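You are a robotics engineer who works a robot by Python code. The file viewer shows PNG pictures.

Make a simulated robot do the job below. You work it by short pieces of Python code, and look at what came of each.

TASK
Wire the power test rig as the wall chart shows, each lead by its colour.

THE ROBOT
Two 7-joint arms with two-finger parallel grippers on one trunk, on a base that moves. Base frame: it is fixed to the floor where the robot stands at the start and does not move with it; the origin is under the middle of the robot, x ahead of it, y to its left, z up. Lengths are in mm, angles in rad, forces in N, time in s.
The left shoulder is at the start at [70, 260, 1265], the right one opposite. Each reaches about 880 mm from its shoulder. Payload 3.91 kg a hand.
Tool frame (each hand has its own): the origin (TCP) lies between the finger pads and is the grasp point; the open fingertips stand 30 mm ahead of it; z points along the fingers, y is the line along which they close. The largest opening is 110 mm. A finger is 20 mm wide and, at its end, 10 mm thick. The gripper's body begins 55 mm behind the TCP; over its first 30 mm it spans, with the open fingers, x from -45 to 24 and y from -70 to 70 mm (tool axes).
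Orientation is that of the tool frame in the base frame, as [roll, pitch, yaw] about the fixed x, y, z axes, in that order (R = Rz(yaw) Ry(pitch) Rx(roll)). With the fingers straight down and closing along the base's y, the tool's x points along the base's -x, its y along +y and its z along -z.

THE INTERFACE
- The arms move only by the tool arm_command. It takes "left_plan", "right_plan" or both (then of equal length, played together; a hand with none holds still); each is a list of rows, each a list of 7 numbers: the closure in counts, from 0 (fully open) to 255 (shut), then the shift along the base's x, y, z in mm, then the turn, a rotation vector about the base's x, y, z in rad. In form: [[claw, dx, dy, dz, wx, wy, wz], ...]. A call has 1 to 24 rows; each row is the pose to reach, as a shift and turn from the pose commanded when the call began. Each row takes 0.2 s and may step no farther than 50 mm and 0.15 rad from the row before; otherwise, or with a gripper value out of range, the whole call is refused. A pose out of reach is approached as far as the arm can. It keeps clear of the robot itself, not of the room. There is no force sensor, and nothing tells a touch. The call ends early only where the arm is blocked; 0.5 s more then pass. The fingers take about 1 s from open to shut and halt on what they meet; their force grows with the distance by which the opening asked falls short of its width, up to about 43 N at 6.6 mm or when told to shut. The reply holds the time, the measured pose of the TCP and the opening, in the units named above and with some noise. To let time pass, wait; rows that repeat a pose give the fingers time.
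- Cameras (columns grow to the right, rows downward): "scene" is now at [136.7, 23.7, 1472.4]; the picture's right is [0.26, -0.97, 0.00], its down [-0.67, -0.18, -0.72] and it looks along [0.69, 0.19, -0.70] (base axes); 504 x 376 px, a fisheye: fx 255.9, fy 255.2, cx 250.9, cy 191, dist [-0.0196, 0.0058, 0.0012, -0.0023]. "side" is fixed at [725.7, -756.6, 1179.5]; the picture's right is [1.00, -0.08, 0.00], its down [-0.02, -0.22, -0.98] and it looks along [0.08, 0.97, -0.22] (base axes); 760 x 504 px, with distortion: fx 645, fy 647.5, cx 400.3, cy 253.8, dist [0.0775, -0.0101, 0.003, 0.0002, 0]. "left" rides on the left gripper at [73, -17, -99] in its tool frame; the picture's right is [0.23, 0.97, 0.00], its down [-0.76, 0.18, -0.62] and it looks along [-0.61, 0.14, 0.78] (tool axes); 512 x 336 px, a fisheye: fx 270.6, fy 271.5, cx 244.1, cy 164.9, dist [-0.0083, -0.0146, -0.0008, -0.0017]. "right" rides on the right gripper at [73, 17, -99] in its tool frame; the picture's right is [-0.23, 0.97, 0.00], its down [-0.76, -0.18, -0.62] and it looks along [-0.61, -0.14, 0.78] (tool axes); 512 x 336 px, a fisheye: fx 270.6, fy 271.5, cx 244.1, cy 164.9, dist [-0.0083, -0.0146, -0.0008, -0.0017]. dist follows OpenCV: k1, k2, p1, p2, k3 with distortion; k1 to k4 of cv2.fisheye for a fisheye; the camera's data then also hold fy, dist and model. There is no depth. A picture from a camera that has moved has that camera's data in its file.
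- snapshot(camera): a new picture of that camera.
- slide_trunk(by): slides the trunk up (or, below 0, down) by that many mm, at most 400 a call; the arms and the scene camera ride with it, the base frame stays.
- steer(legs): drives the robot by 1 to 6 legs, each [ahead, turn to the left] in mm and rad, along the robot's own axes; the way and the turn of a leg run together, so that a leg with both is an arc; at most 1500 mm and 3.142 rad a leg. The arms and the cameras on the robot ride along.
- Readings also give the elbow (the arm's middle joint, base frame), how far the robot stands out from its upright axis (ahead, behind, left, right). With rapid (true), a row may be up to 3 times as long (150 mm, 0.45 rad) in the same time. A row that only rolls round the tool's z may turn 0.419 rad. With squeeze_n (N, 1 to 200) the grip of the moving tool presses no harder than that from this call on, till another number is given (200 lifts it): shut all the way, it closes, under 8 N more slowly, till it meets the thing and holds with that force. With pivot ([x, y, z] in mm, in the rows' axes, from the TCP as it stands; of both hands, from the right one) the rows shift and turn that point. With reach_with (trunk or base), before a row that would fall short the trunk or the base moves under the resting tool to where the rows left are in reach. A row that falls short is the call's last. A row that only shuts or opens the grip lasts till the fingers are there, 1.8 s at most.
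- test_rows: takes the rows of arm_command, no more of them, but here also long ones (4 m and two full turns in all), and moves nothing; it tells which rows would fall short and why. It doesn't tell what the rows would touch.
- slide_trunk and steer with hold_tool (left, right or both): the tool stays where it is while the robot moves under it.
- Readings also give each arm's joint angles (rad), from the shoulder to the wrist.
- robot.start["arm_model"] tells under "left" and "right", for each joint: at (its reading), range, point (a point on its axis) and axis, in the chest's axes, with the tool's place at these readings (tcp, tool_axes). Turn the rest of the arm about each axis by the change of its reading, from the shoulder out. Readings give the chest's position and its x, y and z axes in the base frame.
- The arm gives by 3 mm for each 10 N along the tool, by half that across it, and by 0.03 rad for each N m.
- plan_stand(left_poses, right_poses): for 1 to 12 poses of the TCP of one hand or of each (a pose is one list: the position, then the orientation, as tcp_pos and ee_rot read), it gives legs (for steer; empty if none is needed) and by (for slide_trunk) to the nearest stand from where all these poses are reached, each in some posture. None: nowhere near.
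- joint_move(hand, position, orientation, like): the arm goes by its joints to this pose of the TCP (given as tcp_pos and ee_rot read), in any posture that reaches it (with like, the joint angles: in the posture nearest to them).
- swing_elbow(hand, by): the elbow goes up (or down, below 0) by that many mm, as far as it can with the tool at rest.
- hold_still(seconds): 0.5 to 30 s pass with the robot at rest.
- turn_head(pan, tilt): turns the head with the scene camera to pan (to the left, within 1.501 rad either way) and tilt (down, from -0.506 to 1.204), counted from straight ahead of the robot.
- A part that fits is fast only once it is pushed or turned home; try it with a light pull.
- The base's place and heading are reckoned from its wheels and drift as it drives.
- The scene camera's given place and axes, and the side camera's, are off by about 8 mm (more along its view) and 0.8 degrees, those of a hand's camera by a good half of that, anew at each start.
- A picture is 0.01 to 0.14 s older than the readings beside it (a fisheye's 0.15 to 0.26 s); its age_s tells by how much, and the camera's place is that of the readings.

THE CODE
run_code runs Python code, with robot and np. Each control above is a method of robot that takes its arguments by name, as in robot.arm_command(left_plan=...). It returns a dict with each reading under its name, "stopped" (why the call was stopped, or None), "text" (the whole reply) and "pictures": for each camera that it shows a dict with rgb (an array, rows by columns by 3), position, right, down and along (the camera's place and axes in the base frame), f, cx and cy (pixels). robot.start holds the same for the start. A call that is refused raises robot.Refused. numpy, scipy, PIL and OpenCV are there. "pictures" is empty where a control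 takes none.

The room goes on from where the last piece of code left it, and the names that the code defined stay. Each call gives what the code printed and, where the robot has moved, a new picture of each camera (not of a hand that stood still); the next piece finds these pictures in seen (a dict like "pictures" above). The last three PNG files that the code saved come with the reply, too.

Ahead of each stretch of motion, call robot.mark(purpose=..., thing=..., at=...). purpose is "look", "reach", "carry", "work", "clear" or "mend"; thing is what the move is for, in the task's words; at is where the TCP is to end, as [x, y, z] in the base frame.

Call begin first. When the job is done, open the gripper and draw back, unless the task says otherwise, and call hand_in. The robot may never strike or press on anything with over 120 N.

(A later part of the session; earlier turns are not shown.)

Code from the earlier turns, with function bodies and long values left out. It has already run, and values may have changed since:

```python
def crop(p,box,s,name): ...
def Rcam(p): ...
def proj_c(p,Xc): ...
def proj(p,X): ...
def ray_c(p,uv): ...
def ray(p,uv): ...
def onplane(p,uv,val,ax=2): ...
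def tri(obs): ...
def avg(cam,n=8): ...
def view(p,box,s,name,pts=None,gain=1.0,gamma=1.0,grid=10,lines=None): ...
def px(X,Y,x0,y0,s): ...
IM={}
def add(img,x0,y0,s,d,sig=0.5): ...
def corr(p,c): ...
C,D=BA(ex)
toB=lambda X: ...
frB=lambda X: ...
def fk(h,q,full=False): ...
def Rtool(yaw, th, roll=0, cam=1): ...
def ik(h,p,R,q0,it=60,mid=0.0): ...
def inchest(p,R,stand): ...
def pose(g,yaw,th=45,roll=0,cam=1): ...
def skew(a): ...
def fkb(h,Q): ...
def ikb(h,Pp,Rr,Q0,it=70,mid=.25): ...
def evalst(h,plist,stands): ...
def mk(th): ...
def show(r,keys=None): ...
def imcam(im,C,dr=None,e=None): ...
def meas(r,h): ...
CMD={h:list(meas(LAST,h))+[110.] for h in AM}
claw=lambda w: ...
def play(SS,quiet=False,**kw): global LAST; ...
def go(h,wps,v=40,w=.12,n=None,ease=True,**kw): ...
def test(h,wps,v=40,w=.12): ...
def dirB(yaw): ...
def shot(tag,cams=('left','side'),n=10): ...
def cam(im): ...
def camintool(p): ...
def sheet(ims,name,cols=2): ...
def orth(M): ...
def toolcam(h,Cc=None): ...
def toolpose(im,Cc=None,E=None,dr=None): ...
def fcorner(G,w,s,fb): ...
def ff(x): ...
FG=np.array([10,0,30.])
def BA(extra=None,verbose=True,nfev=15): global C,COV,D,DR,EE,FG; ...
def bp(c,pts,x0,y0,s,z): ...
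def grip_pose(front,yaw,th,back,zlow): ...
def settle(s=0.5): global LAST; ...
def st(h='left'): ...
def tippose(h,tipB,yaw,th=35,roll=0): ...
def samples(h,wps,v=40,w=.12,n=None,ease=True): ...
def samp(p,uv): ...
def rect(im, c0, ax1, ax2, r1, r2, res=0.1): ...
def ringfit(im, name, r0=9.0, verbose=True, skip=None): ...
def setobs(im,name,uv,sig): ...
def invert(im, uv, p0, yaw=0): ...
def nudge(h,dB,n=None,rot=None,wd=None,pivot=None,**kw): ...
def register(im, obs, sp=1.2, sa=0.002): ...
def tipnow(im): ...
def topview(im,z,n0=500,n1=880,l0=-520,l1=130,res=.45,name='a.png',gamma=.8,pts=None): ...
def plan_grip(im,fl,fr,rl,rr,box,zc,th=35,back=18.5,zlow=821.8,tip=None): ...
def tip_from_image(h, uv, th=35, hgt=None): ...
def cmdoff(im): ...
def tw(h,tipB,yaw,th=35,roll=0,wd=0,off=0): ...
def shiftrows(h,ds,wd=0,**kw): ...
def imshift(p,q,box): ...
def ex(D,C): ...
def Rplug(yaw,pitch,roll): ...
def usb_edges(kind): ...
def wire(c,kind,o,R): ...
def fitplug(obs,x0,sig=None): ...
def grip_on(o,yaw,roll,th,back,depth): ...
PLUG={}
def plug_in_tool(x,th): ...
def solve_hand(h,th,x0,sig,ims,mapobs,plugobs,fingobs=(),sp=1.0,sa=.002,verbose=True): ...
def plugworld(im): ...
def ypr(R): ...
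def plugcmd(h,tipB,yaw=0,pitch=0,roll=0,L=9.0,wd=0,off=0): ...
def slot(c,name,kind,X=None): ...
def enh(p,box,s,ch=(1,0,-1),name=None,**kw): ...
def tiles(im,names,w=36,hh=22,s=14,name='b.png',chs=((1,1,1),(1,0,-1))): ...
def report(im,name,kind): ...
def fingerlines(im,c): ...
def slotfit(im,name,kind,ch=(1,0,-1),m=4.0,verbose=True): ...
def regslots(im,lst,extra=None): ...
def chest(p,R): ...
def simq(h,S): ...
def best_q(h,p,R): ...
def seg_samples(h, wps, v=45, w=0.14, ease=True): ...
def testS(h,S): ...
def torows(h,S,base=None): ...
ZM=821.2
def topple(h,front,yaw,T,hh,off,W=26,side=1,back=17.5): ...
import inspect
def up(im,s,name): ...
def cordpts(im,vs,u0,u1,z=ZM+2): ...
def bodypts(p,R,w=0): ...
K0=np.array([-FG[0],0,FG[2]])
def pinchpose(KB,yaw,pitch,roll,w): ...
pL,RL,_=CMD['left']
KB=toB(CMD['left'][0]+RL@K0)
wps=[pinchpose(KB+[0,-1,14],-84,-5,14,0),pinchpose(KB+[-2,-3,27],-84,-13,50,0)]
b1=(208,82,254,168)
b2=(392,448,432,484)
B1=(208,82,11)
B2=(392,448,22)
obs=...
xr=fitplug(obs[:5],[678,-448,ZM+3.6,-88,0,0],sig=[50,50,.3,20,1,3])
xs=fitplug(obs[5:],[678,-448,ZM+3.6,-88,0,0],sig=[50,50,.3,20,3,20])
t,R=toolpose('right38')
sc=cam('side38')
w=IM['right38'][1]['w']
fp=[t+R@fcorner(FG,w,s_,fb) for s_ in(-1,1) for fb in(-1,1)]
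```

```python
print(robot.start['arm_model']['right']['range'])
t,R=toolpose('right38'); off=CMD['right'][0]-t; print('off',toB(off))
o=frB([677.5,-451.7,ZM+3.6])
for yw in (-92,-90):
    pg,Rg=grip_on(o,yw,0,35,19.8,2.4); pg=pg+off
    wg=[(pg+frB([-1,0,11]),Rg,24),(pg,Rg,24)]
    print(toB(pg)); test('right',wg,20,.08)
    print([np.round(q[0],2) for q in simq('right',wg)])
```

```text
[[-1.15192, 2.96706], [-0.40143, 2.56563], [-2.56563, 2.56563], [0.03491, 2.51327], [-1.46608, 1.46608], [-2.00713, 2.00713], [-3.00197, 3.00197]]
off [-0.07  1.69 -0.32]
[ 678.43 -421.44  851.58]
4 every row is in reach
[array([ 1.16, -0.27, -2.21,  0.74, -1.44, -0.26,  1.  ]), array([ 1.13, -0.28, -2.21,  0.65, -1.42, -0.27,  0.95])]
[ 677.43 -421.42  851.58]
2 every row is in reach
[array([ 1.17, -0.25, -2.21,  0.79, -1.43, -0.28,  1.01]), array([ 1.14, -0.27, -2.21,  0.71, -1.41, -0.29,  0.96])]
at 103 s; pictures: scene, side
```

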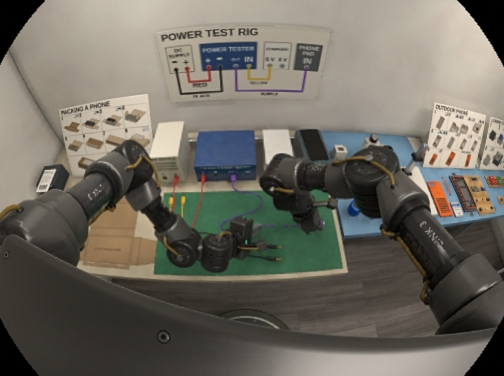

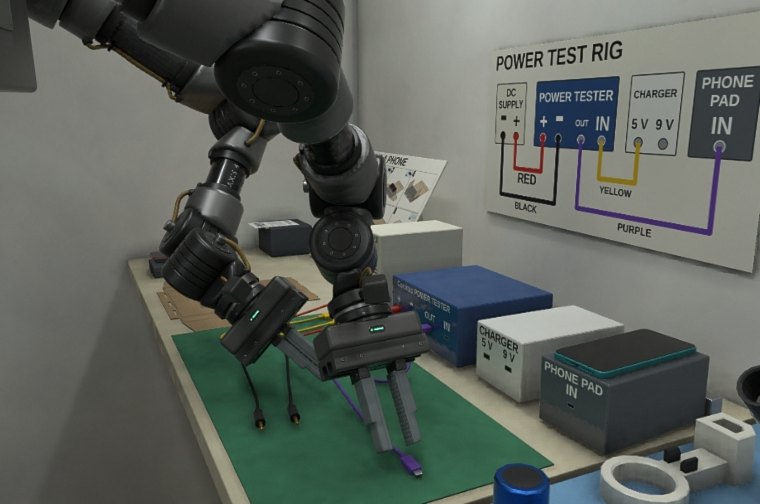

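```python
pg,Rg=grip_on(o,-92,0,35,19.8,2.4); pg=pg+off
wg=[(pg+frB([-1,0,12]),Rg,23.2),(pg,Rg,23.2)]
robot.mark(purpose='reach',thing='purple lead, small plug',at=pg.round(0).tolist())
go('right',wg,n=6)
settle(); st('right')
shot('39',cams=('right','side'))
t,R=toolpose('right39'); w=IM['right39'][1]['w']; fp=[t+R@fcorner(FG,w,s_,fb) for s_ in(-1,1) for fb in(-1,1)]; print(toB(np.array(fp)))
sheet([view(IM['right39'][1],(205,70,305,190),8,None,grid=0,gamma=.8,lines=wire(cam('right39'),'C',o,Rplug(-92,0,0))),view(IM['side39'][1],(378,436,440,490),16,None,grid=0,gamma=.7,pts=proj(sc,fp))],'a.png')
```

```text
right t 104.6 tcpB [ 677.8  -421.98  852.2 ] err [-0.62 -0.55  0.62] deg [0.06 0.17 0.07] w 23.2 q [1.138, -0.283, -2.234, 0.668, -1.412, -0.243, 0.965] chest z 1379.6
right tcpB [ 677.71 -421.95  852.1 ] err [-0.72 -0.51  0.52] deg [0.05 0.07 0.02] w 23.2 q [1.138, -0.283, -2.234, 0.67, -1.412, -0.244, 0.967]
[[ 690.62 -432.02  822.61]
 [ 690.02 -447.95  833.75]
 [ 665.85 -431.09  822.63]
 [ 665.26 -447.01  833.76]]
at 105 s; pictures: scene, right, side, a.png
```

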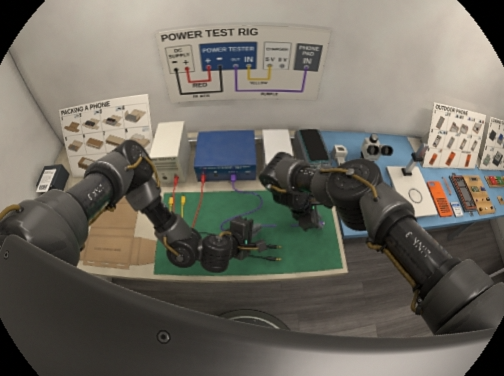

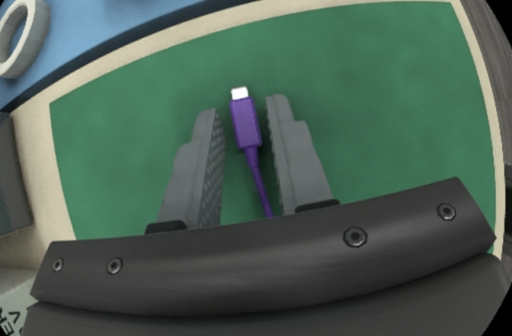

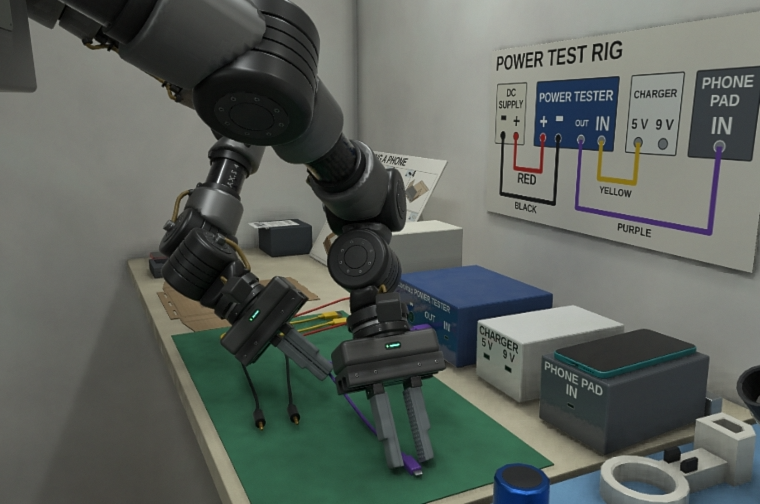

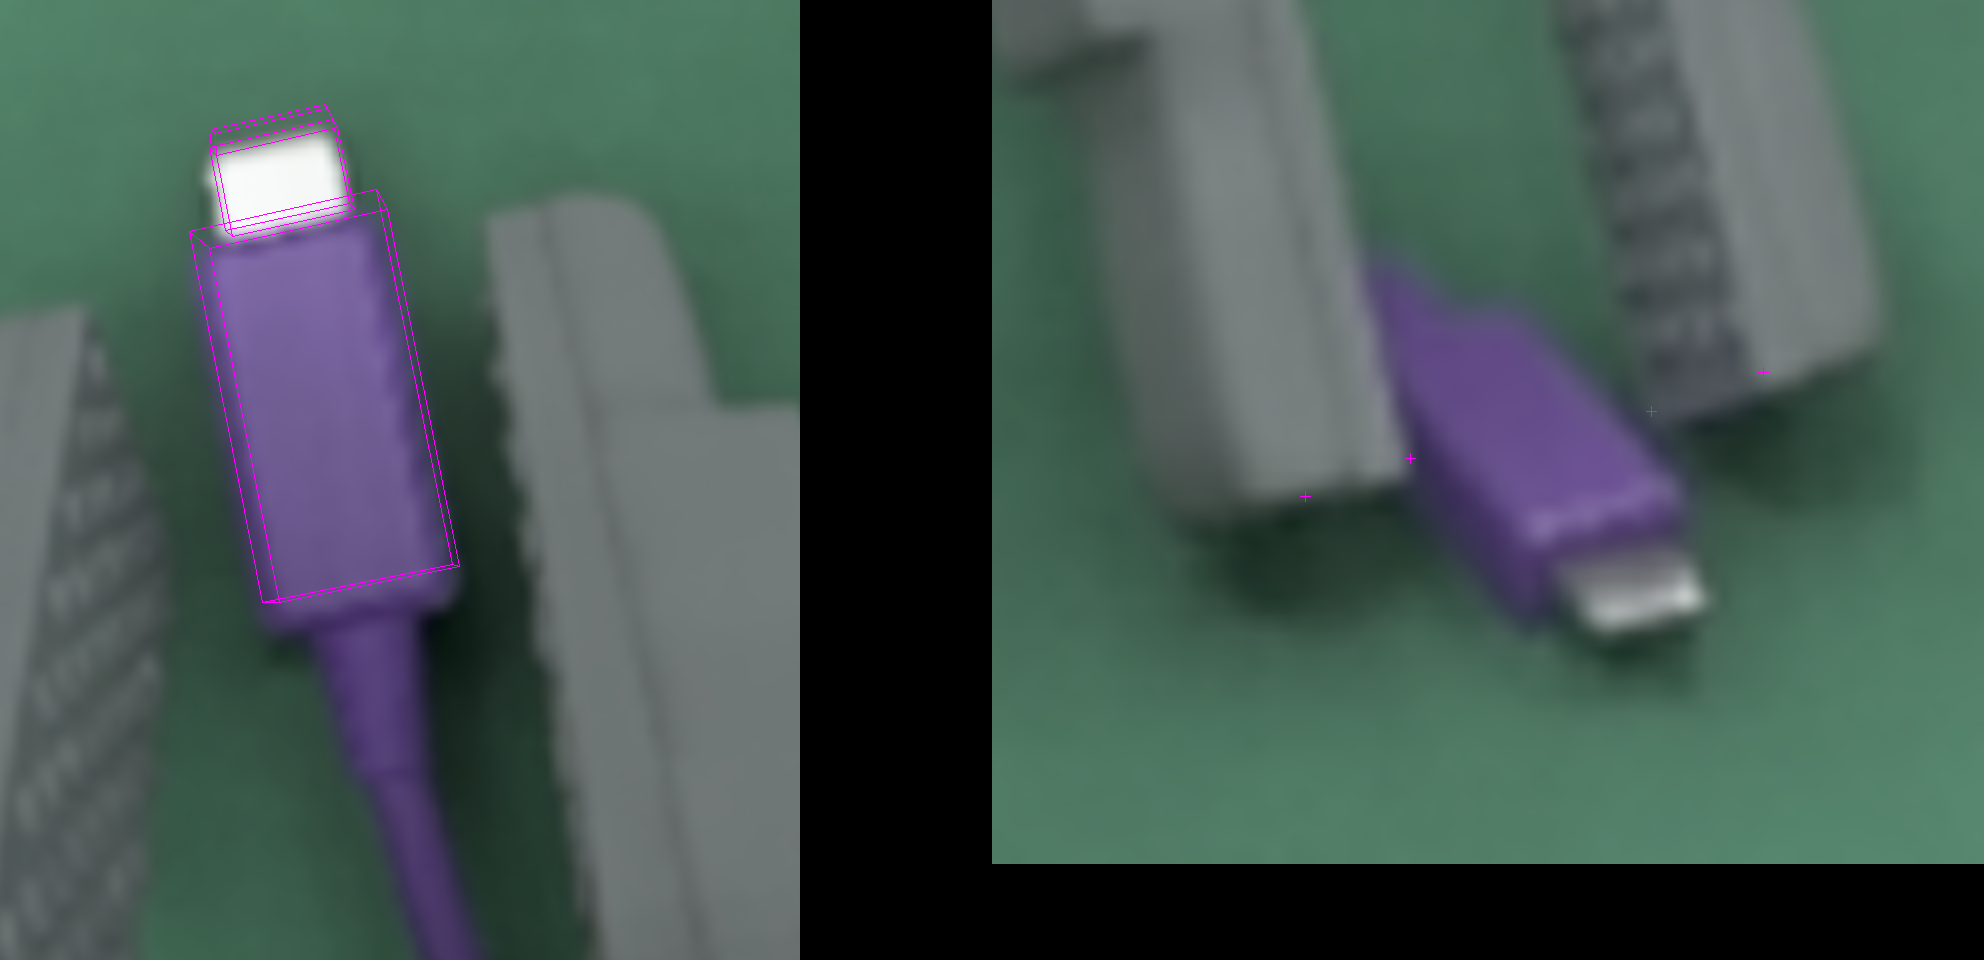

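```python
pg2=pg+frB([0,1.0,0])
robot.mark(purpose='reach',thing='purple lead, small plug',at=pg2.round(0).tolist())
r=play({'right':[(pg2,Rg,17),(pg2,Rg,0)]})
shot('40',cams=('right','side','scene'))
print('white block',[ (toB(a),b) for a,b in [tri([(sc,np.array([722.,425])),(cam('scene35'),np.array([341.,148]))])]])
print('blue can',[ (toB(a),b) for a,b in [tri([(sc,np.array([522.,476])),(cam('scene35'),np.array([353.,209]))])]])
view(IM['right40'][1],(205,70,305,190),8,'a.png',grid=0,gamma=.8)
view(IM['scene40'][1],(290,110,420,240),8,'b.png',grid=10,gamma=.8)
```

```text
right t 106.1 tcpB [ 676.84 -421.16  853.3 ] err [-1.58 -0.72  1.72] deg [ 0.05 -0.12 -0.02] w 11.1 q [1.138, -0.283, -2.232, 0.675, -1.412, -0.25, 0.974] chest z 1379.5
white block [(array([ 965.62, -572.66,  871.13]), [[2.6, -2.2], [-0.3, 0.8]])]
blue can [(array([ 714.09, -560.71,  863.86]), [[-9.0, 6.4], [0.6, -2.8]])]
at 106 s; pictures: scene, right, side, a.png, b.png
```

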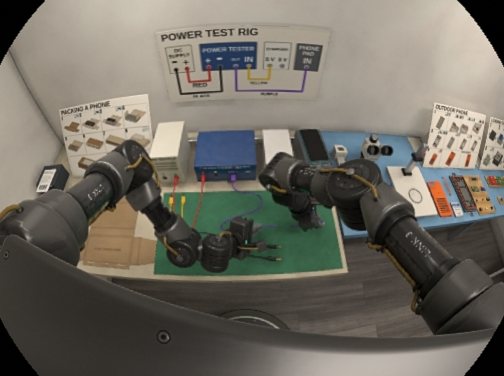

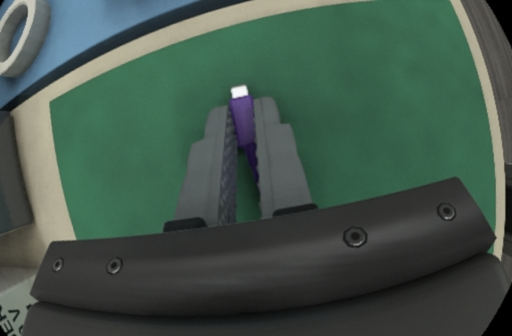

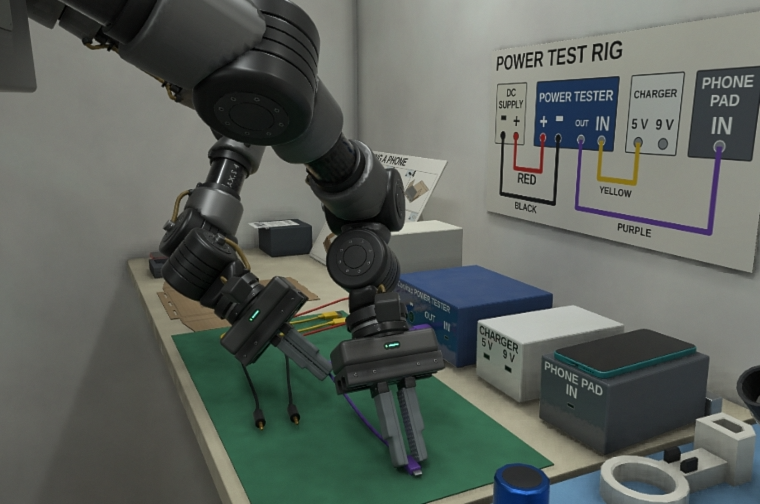

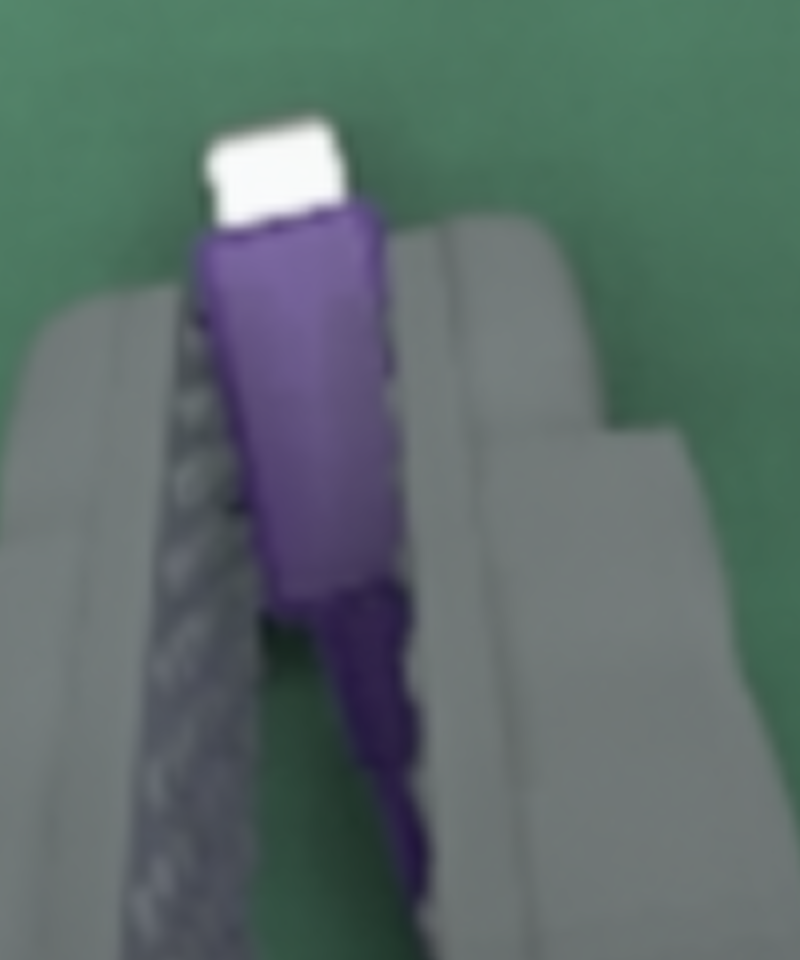

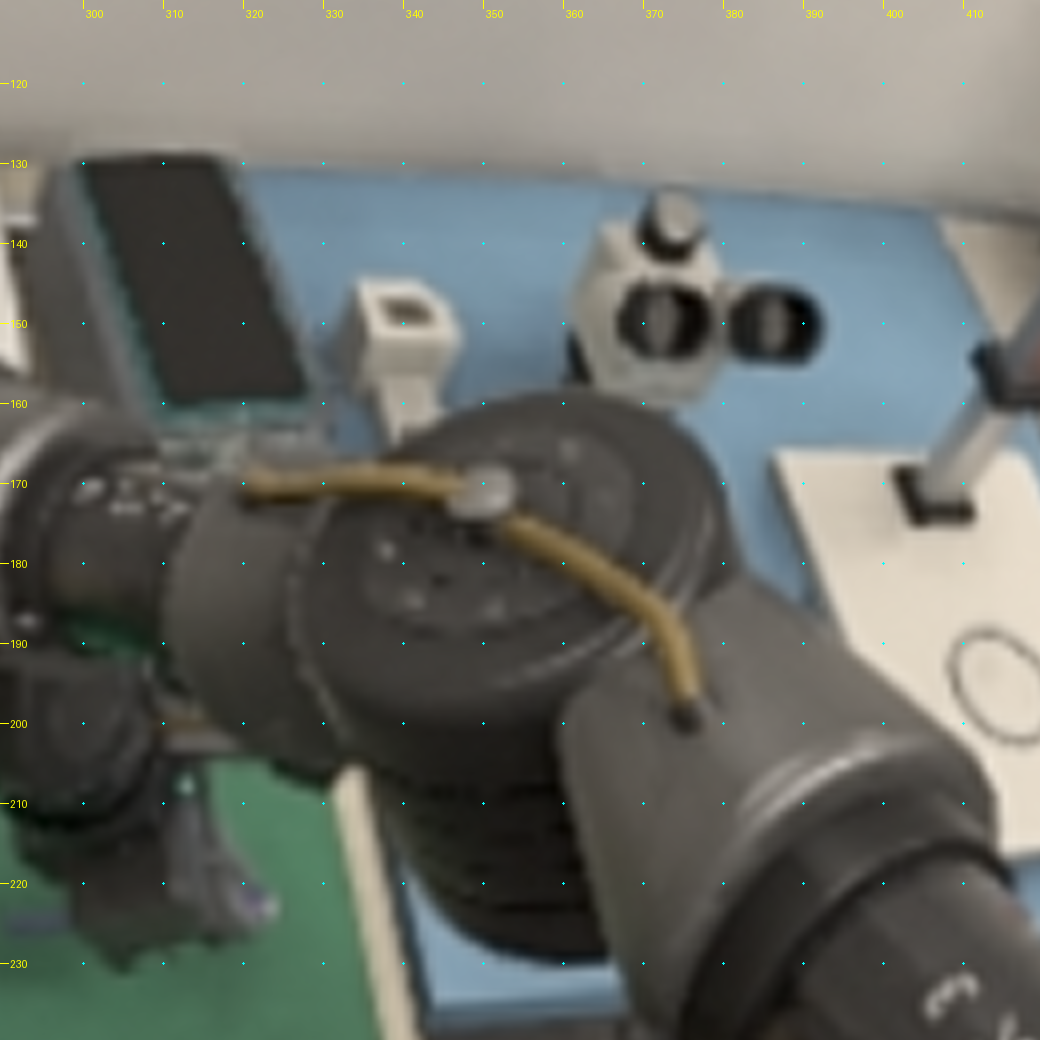

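```python
PLUG['right']=dict(x=np.array([28.1,0,-27.3,0,0,0.]),th=35)
rel=[pinchpose(KB+[-1,-2,16],-84,-7,27,0),pinchpose(KB+[0,-1,7],-84,-2,8,0)]
S1=samples('left',rel,30,.13); S1[-1]=(S1[-1][0],S1[-1][1],14)
padB=toB(D['PAD']); offR=frB([0.6,0.8,-0.3])
wr=[(CMD['right'][0]+frB([2,0,14]),CMD['right'][1],0),(frB([720,-440,895]),Rtool(-55,35),0),(frB([785,-455,895]),Rtool(-12,35),0),plugcmd('right',padB+[-9,0,0],L=7,off=offR)]
test('right',wr,40,.13)
print([np.round(q[0],2) for q in simq('right',samples('right',wr,40,.13))][-1])
up('left34',2.4,'a.png'); topview('left34',ZM+5,720,860,-20,110,.14,'b.png')
```

```text
17 every row is in reach
[ 1.25  0.24 -2.05  1.14 -0.44 -0.45 -0.98]
at 106 s; pictures: scene, side, a.png, b.png
```

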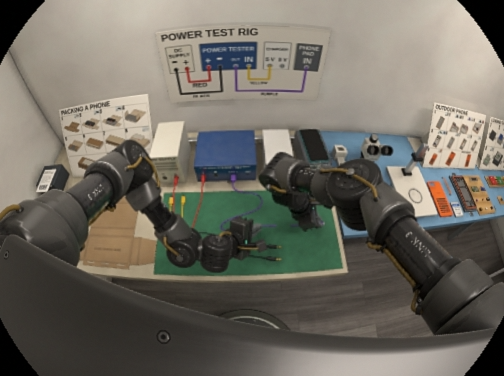

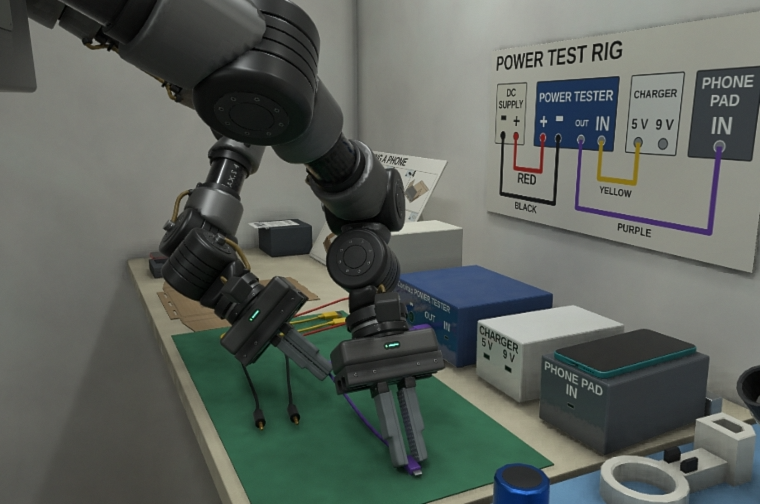

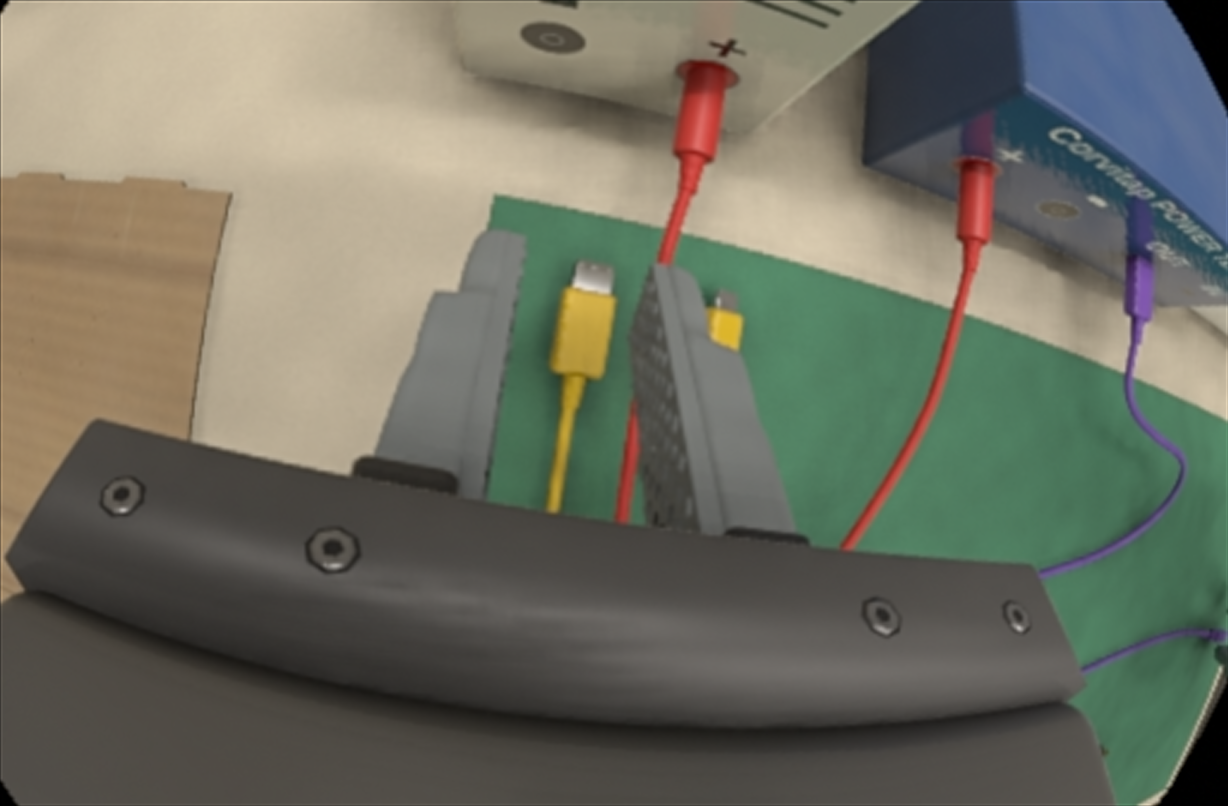

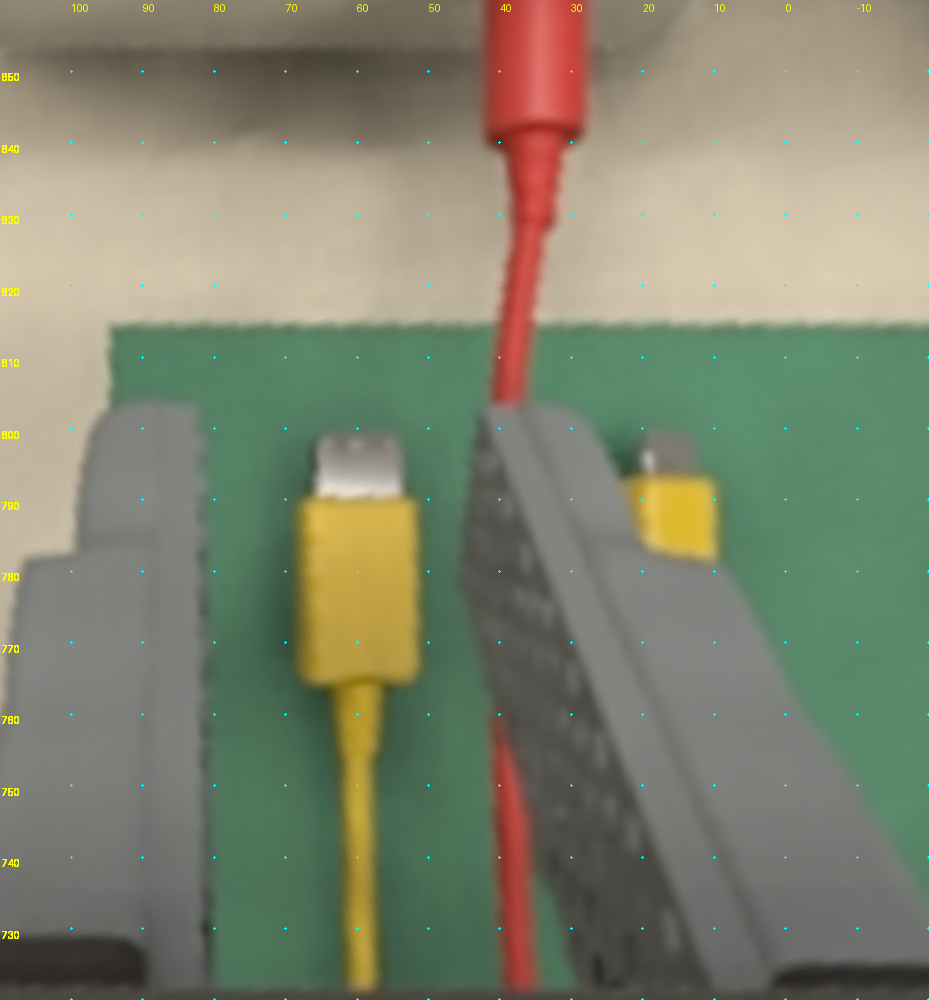

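```python
robot.mark(purpose='clear',thing='purple lead (lay its cord down and let go)',at=S1[-1][0].round(0).tolist())
S1=S1+[(S1[-1][0]+frB([0,0,1]),S1[-1][1],18)]
play({'left':S1})
wl2=[(CMD['left'][0]+frB([0,8,30]),Rtool(-82,44),20),(frB([712,-70,920]),Rtool(-40,40),22),(frB([755,50,912]),Rtool(-5,35),24),(frB([763,68,895]),Rtool(0,35),24)]
n=max(len(samples('right',wr,40,.13)),len(samples('left',wl2,40,.13)))
SLs=samples('left',wl2,40,.13,n=n); SRs=samples('right',wr,40,.13,n=n+1)
while len(SLs)<len(SRs): SLs.append(SLs[-1])
robot.mark(purpose='carry',thing='purple lead, small plug to phone pad IN',at=wr[-1][0].round(0).tolist())
play({'left':SLs,'right':SRs})
settle(); st('left'); st('right')
shot('41',cams=('left','right','side'))
up('right41',2.4,'a.png'); view(IM['side41'][1],(520,370,600,430),14,'b.png',grid=0,gamma=.7)
```

```text
left t 108.2 tcpB [ 662.97 -212.45  856.7 ] err [-1.78 -0.12 -0.72] deg [-0.34  0.01 -0.27] w 17.8 q [1.061, 0.511, -2.128, 1.676, 0.047, -0.36, -2.152] chest z 1379.4
left t 112.2 tcpB [761.7   69.45 895.7 ] err [-1.3   1.45  0.7 ] deg [-0.12  0.05 -0.23] w 24.1 q [1.063, 0.956, -1.906, 1.878, -0.367, -0.958, -0.904] chest z 1377.8
right t 112.2 tcpB [ 823.75 -458.43  886.2 ] err [-1.53 -1.56  0.2 ] deg [-0.07  0.16 -0.02] w 11.0 q [1.299, 0.222, -2.162, 1.155, -0.414, -0.417, -0.894] chest z 1377.8
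left tcpB [761.83  69.5  895.6 ] err [-1.17  1.5   0.6 ] deg [-0.12  0.05 -0.23] w 24.1 q [1.063, 0.956, -1.906, 1.878, -0.367, -0.96, -0.906]
right tcpB [ 823.55 -458.13  886.  ] err [-1.73 -1.26  0.  ] deg [-0.12  0.22 -0.05] w 11.0 q [1.299, 0.222, -2.162, 1.155, -0.414, -0.417, -0.892]
at 113 s; pictures: scene, right, left, side, a.png, b.png
```

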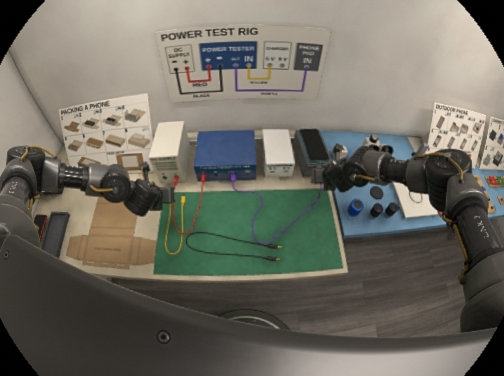

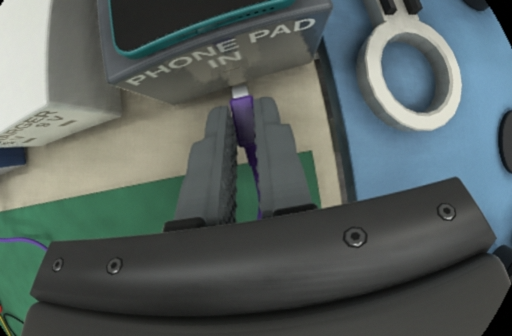

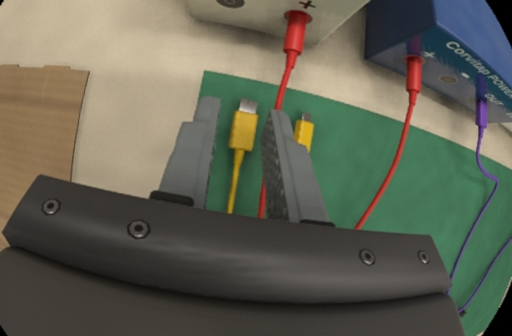

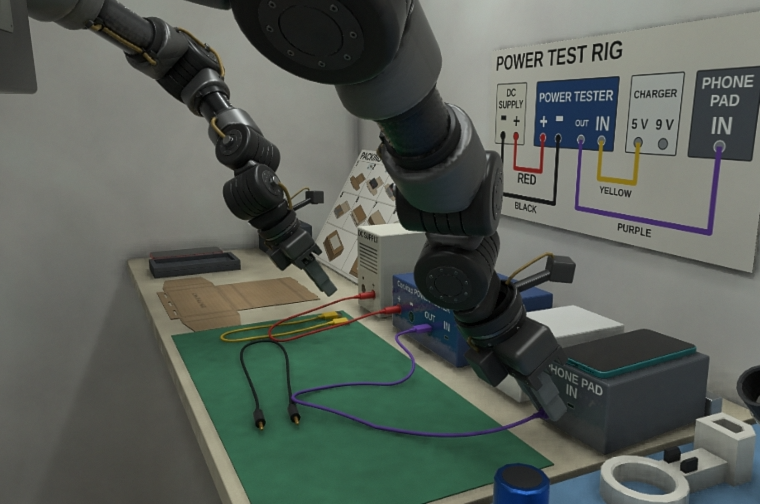

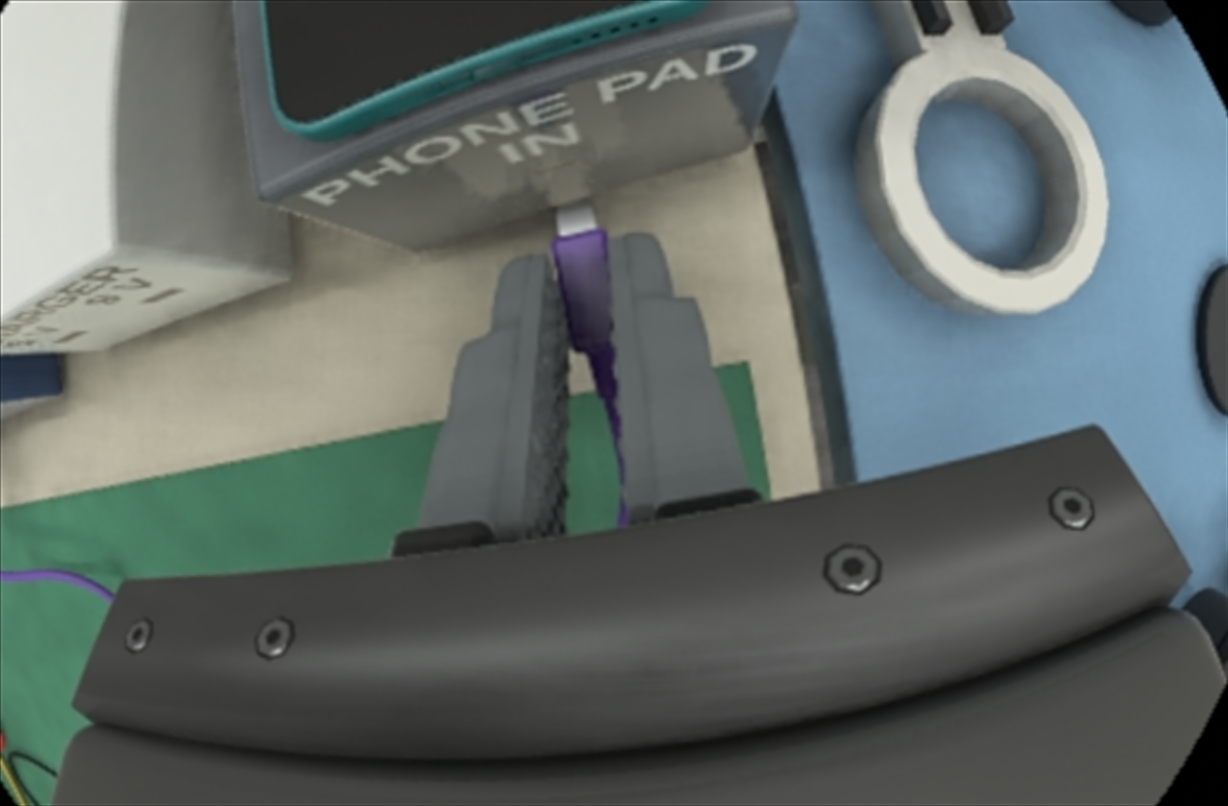

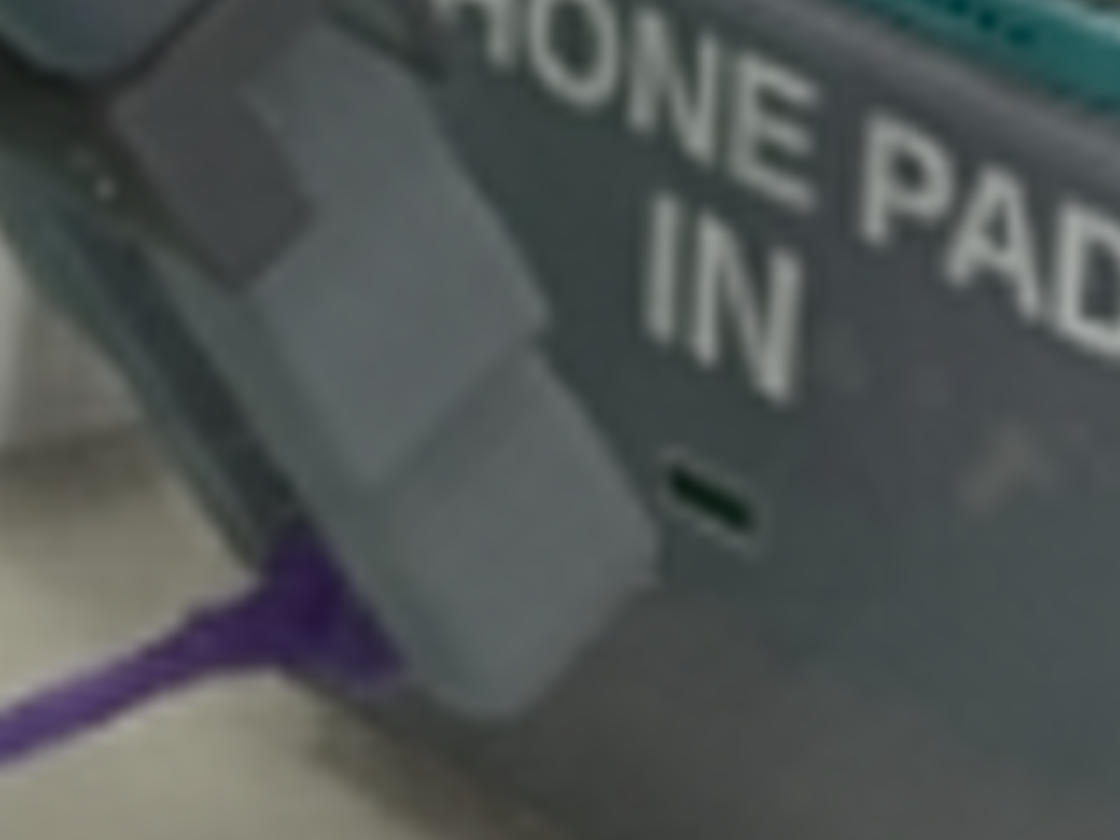

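```python
im='right41'; o_,R_=plugworld(im); c=cam(im); report(im,'PAD','C')
bx=(200,48,270,152)
sheet([view(IM[im][1],bx,11,None,grid=0,gamma=.8),view(IM[im][1],bx,11,None,grid=0,gamma=.8,lines=wire(c,'C',o_,R_)+slot(c,'PAD','C'))],'a.png')
sheet([enh(IM[im][1],(215,62,255,92),22,ch) for ch in ((1,1,1),(1,0,-1))],'b.png')
t,R=toolpose(im); w=IM[im][1]['w']
view(IM['side41'][1],(520,370,600,430),14,'c.png',grid=0,gamma=.7,lines=wire(sc,'C',o_,R_)+slot(sc,'PAD','C')+fingerlines(im,sc))
```

```text
nose - socket [-8.93 -1.9  -1.67] ypr [-0.12 -0.17 -0.02]
at 113 s; pictures: a.png, b.png, c.png
```

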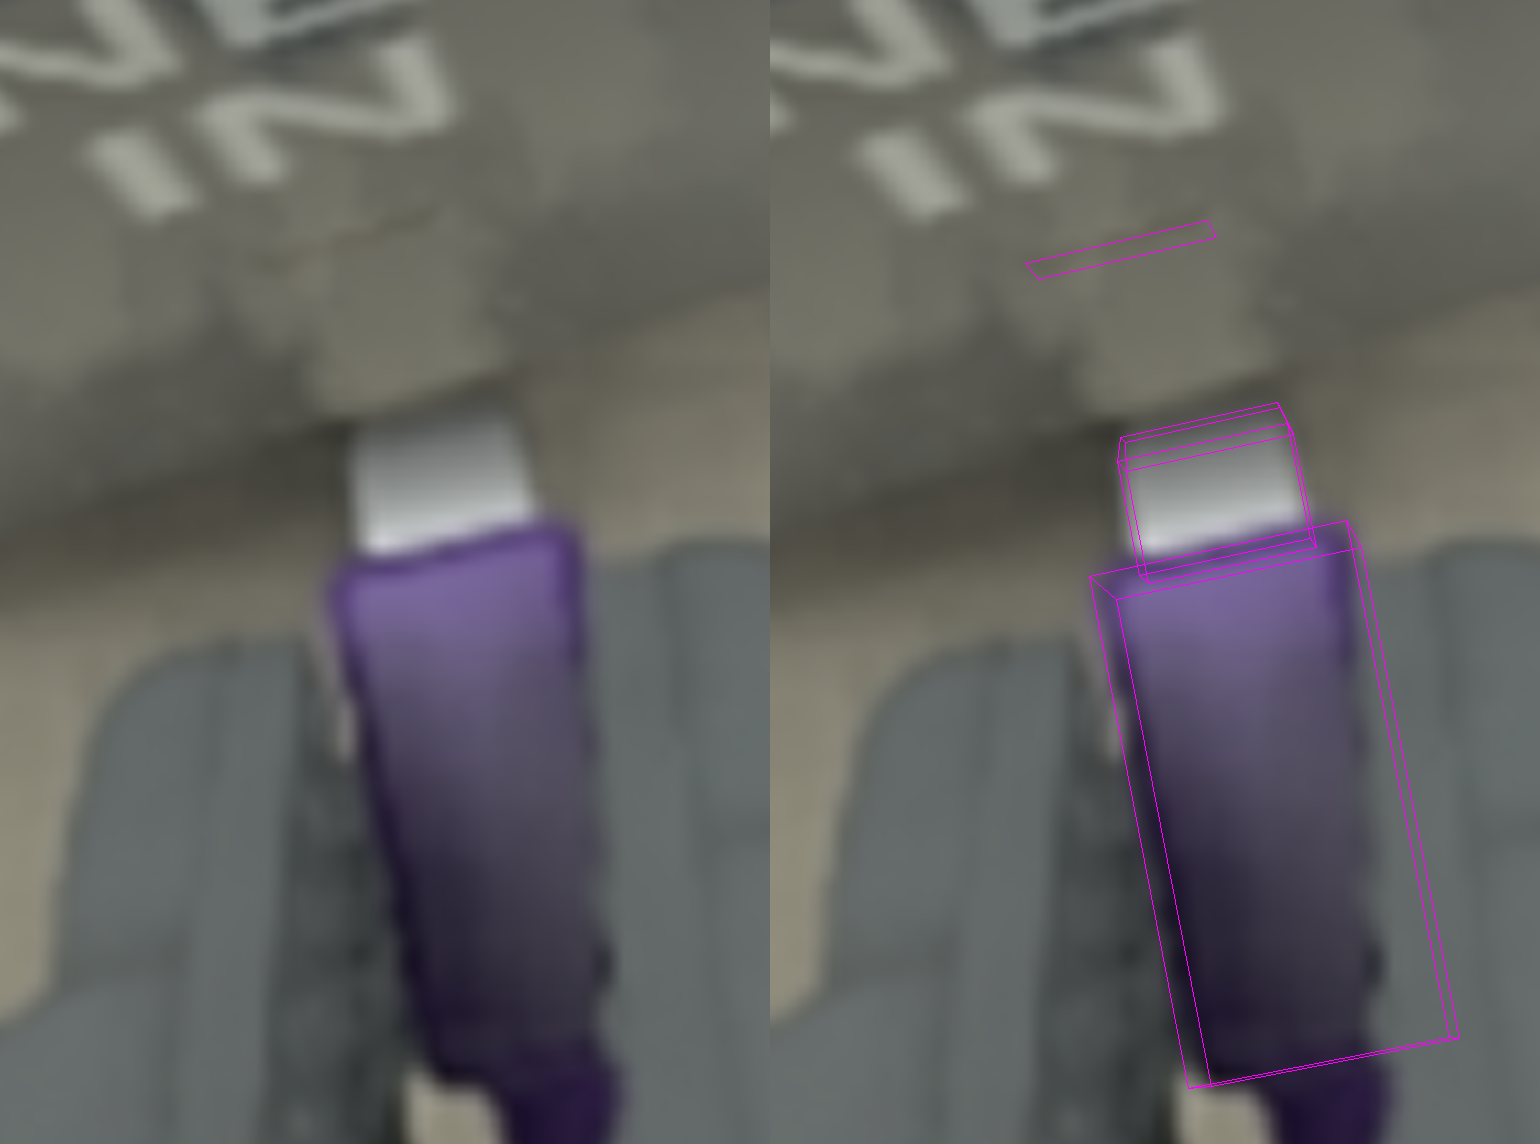

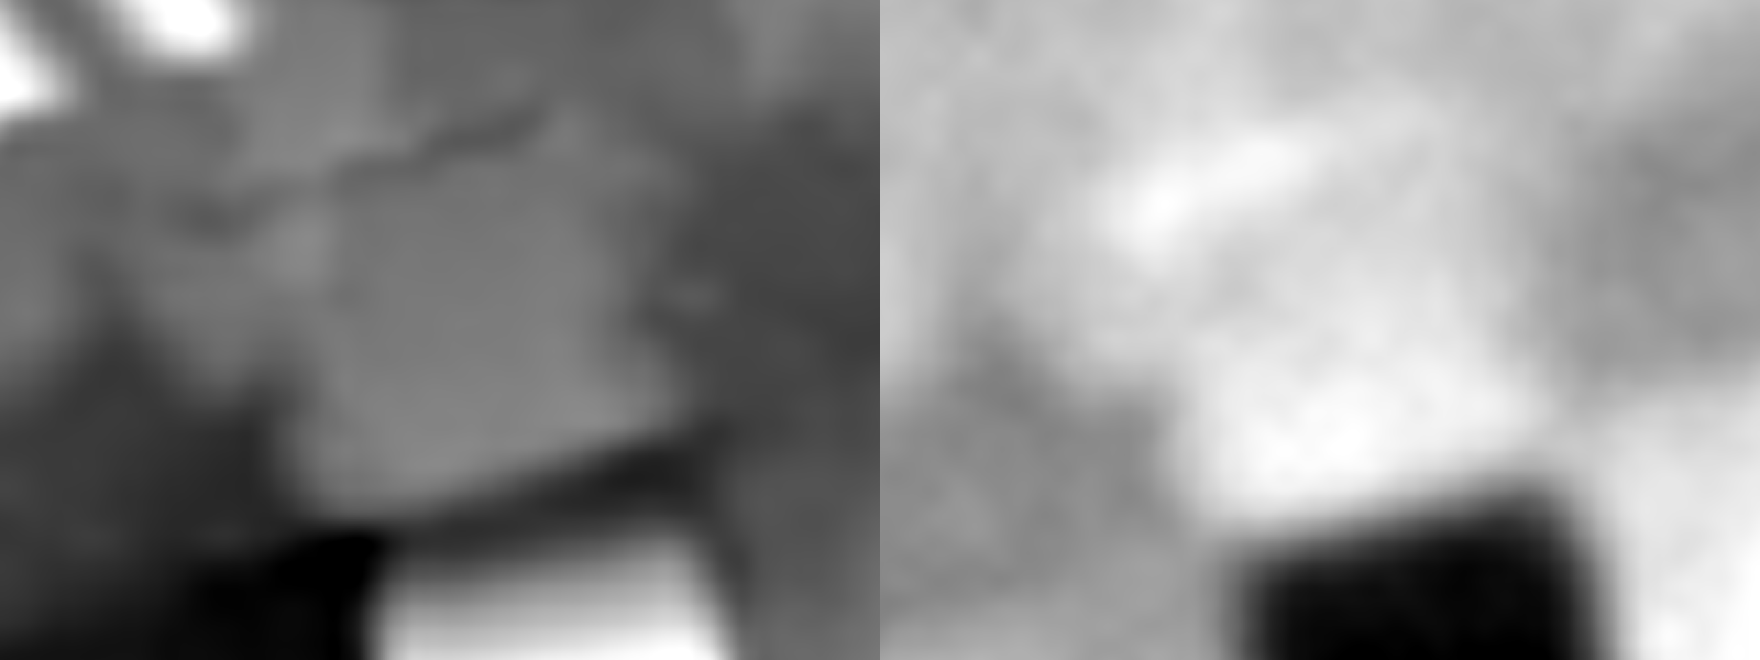

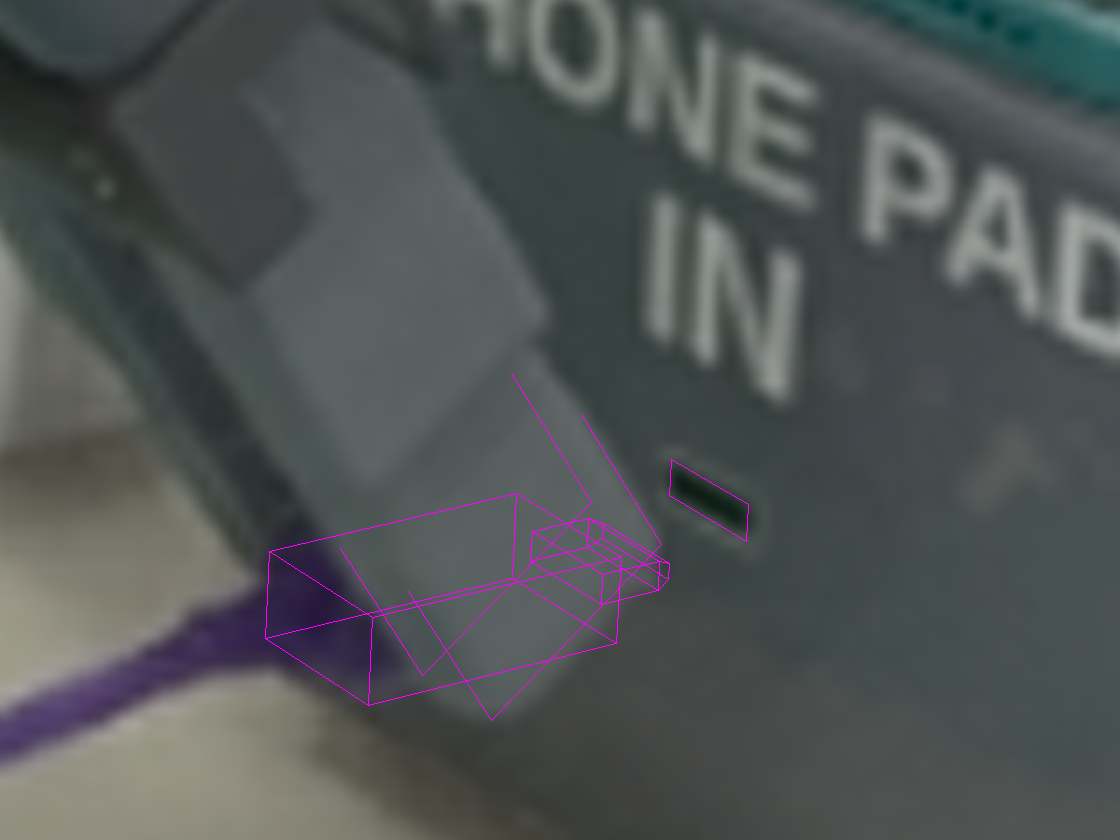

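```python
bs=(524,400,560,428)
o40,R40=plugworld('right40')
sheet([enh(IM['side41'][1],bs,24,(.5,-1,.5)),view(IM['side41'][1],bs,24,None,grid=0,gain=1.8,gamma=.8),view(IM['side40'][1],(398,452,434,480),24,None,grid=0,gain=1.3,gamma=.8),view(IM['side40'][1],(398,452,434,480),24,None,grid=0,gain=1.3,gamma=.8,lines=wire(sc,'C',o40,R40)+fingerlines('right40',sc))],'a.png')
sheet([view(IM[k][1],(222,80,262,156),12,None,grid=0,gamma=.7) for k in ('right40','right41')],'b.png')
```

```text
at 113 s; pictures: a.png, b.png
```

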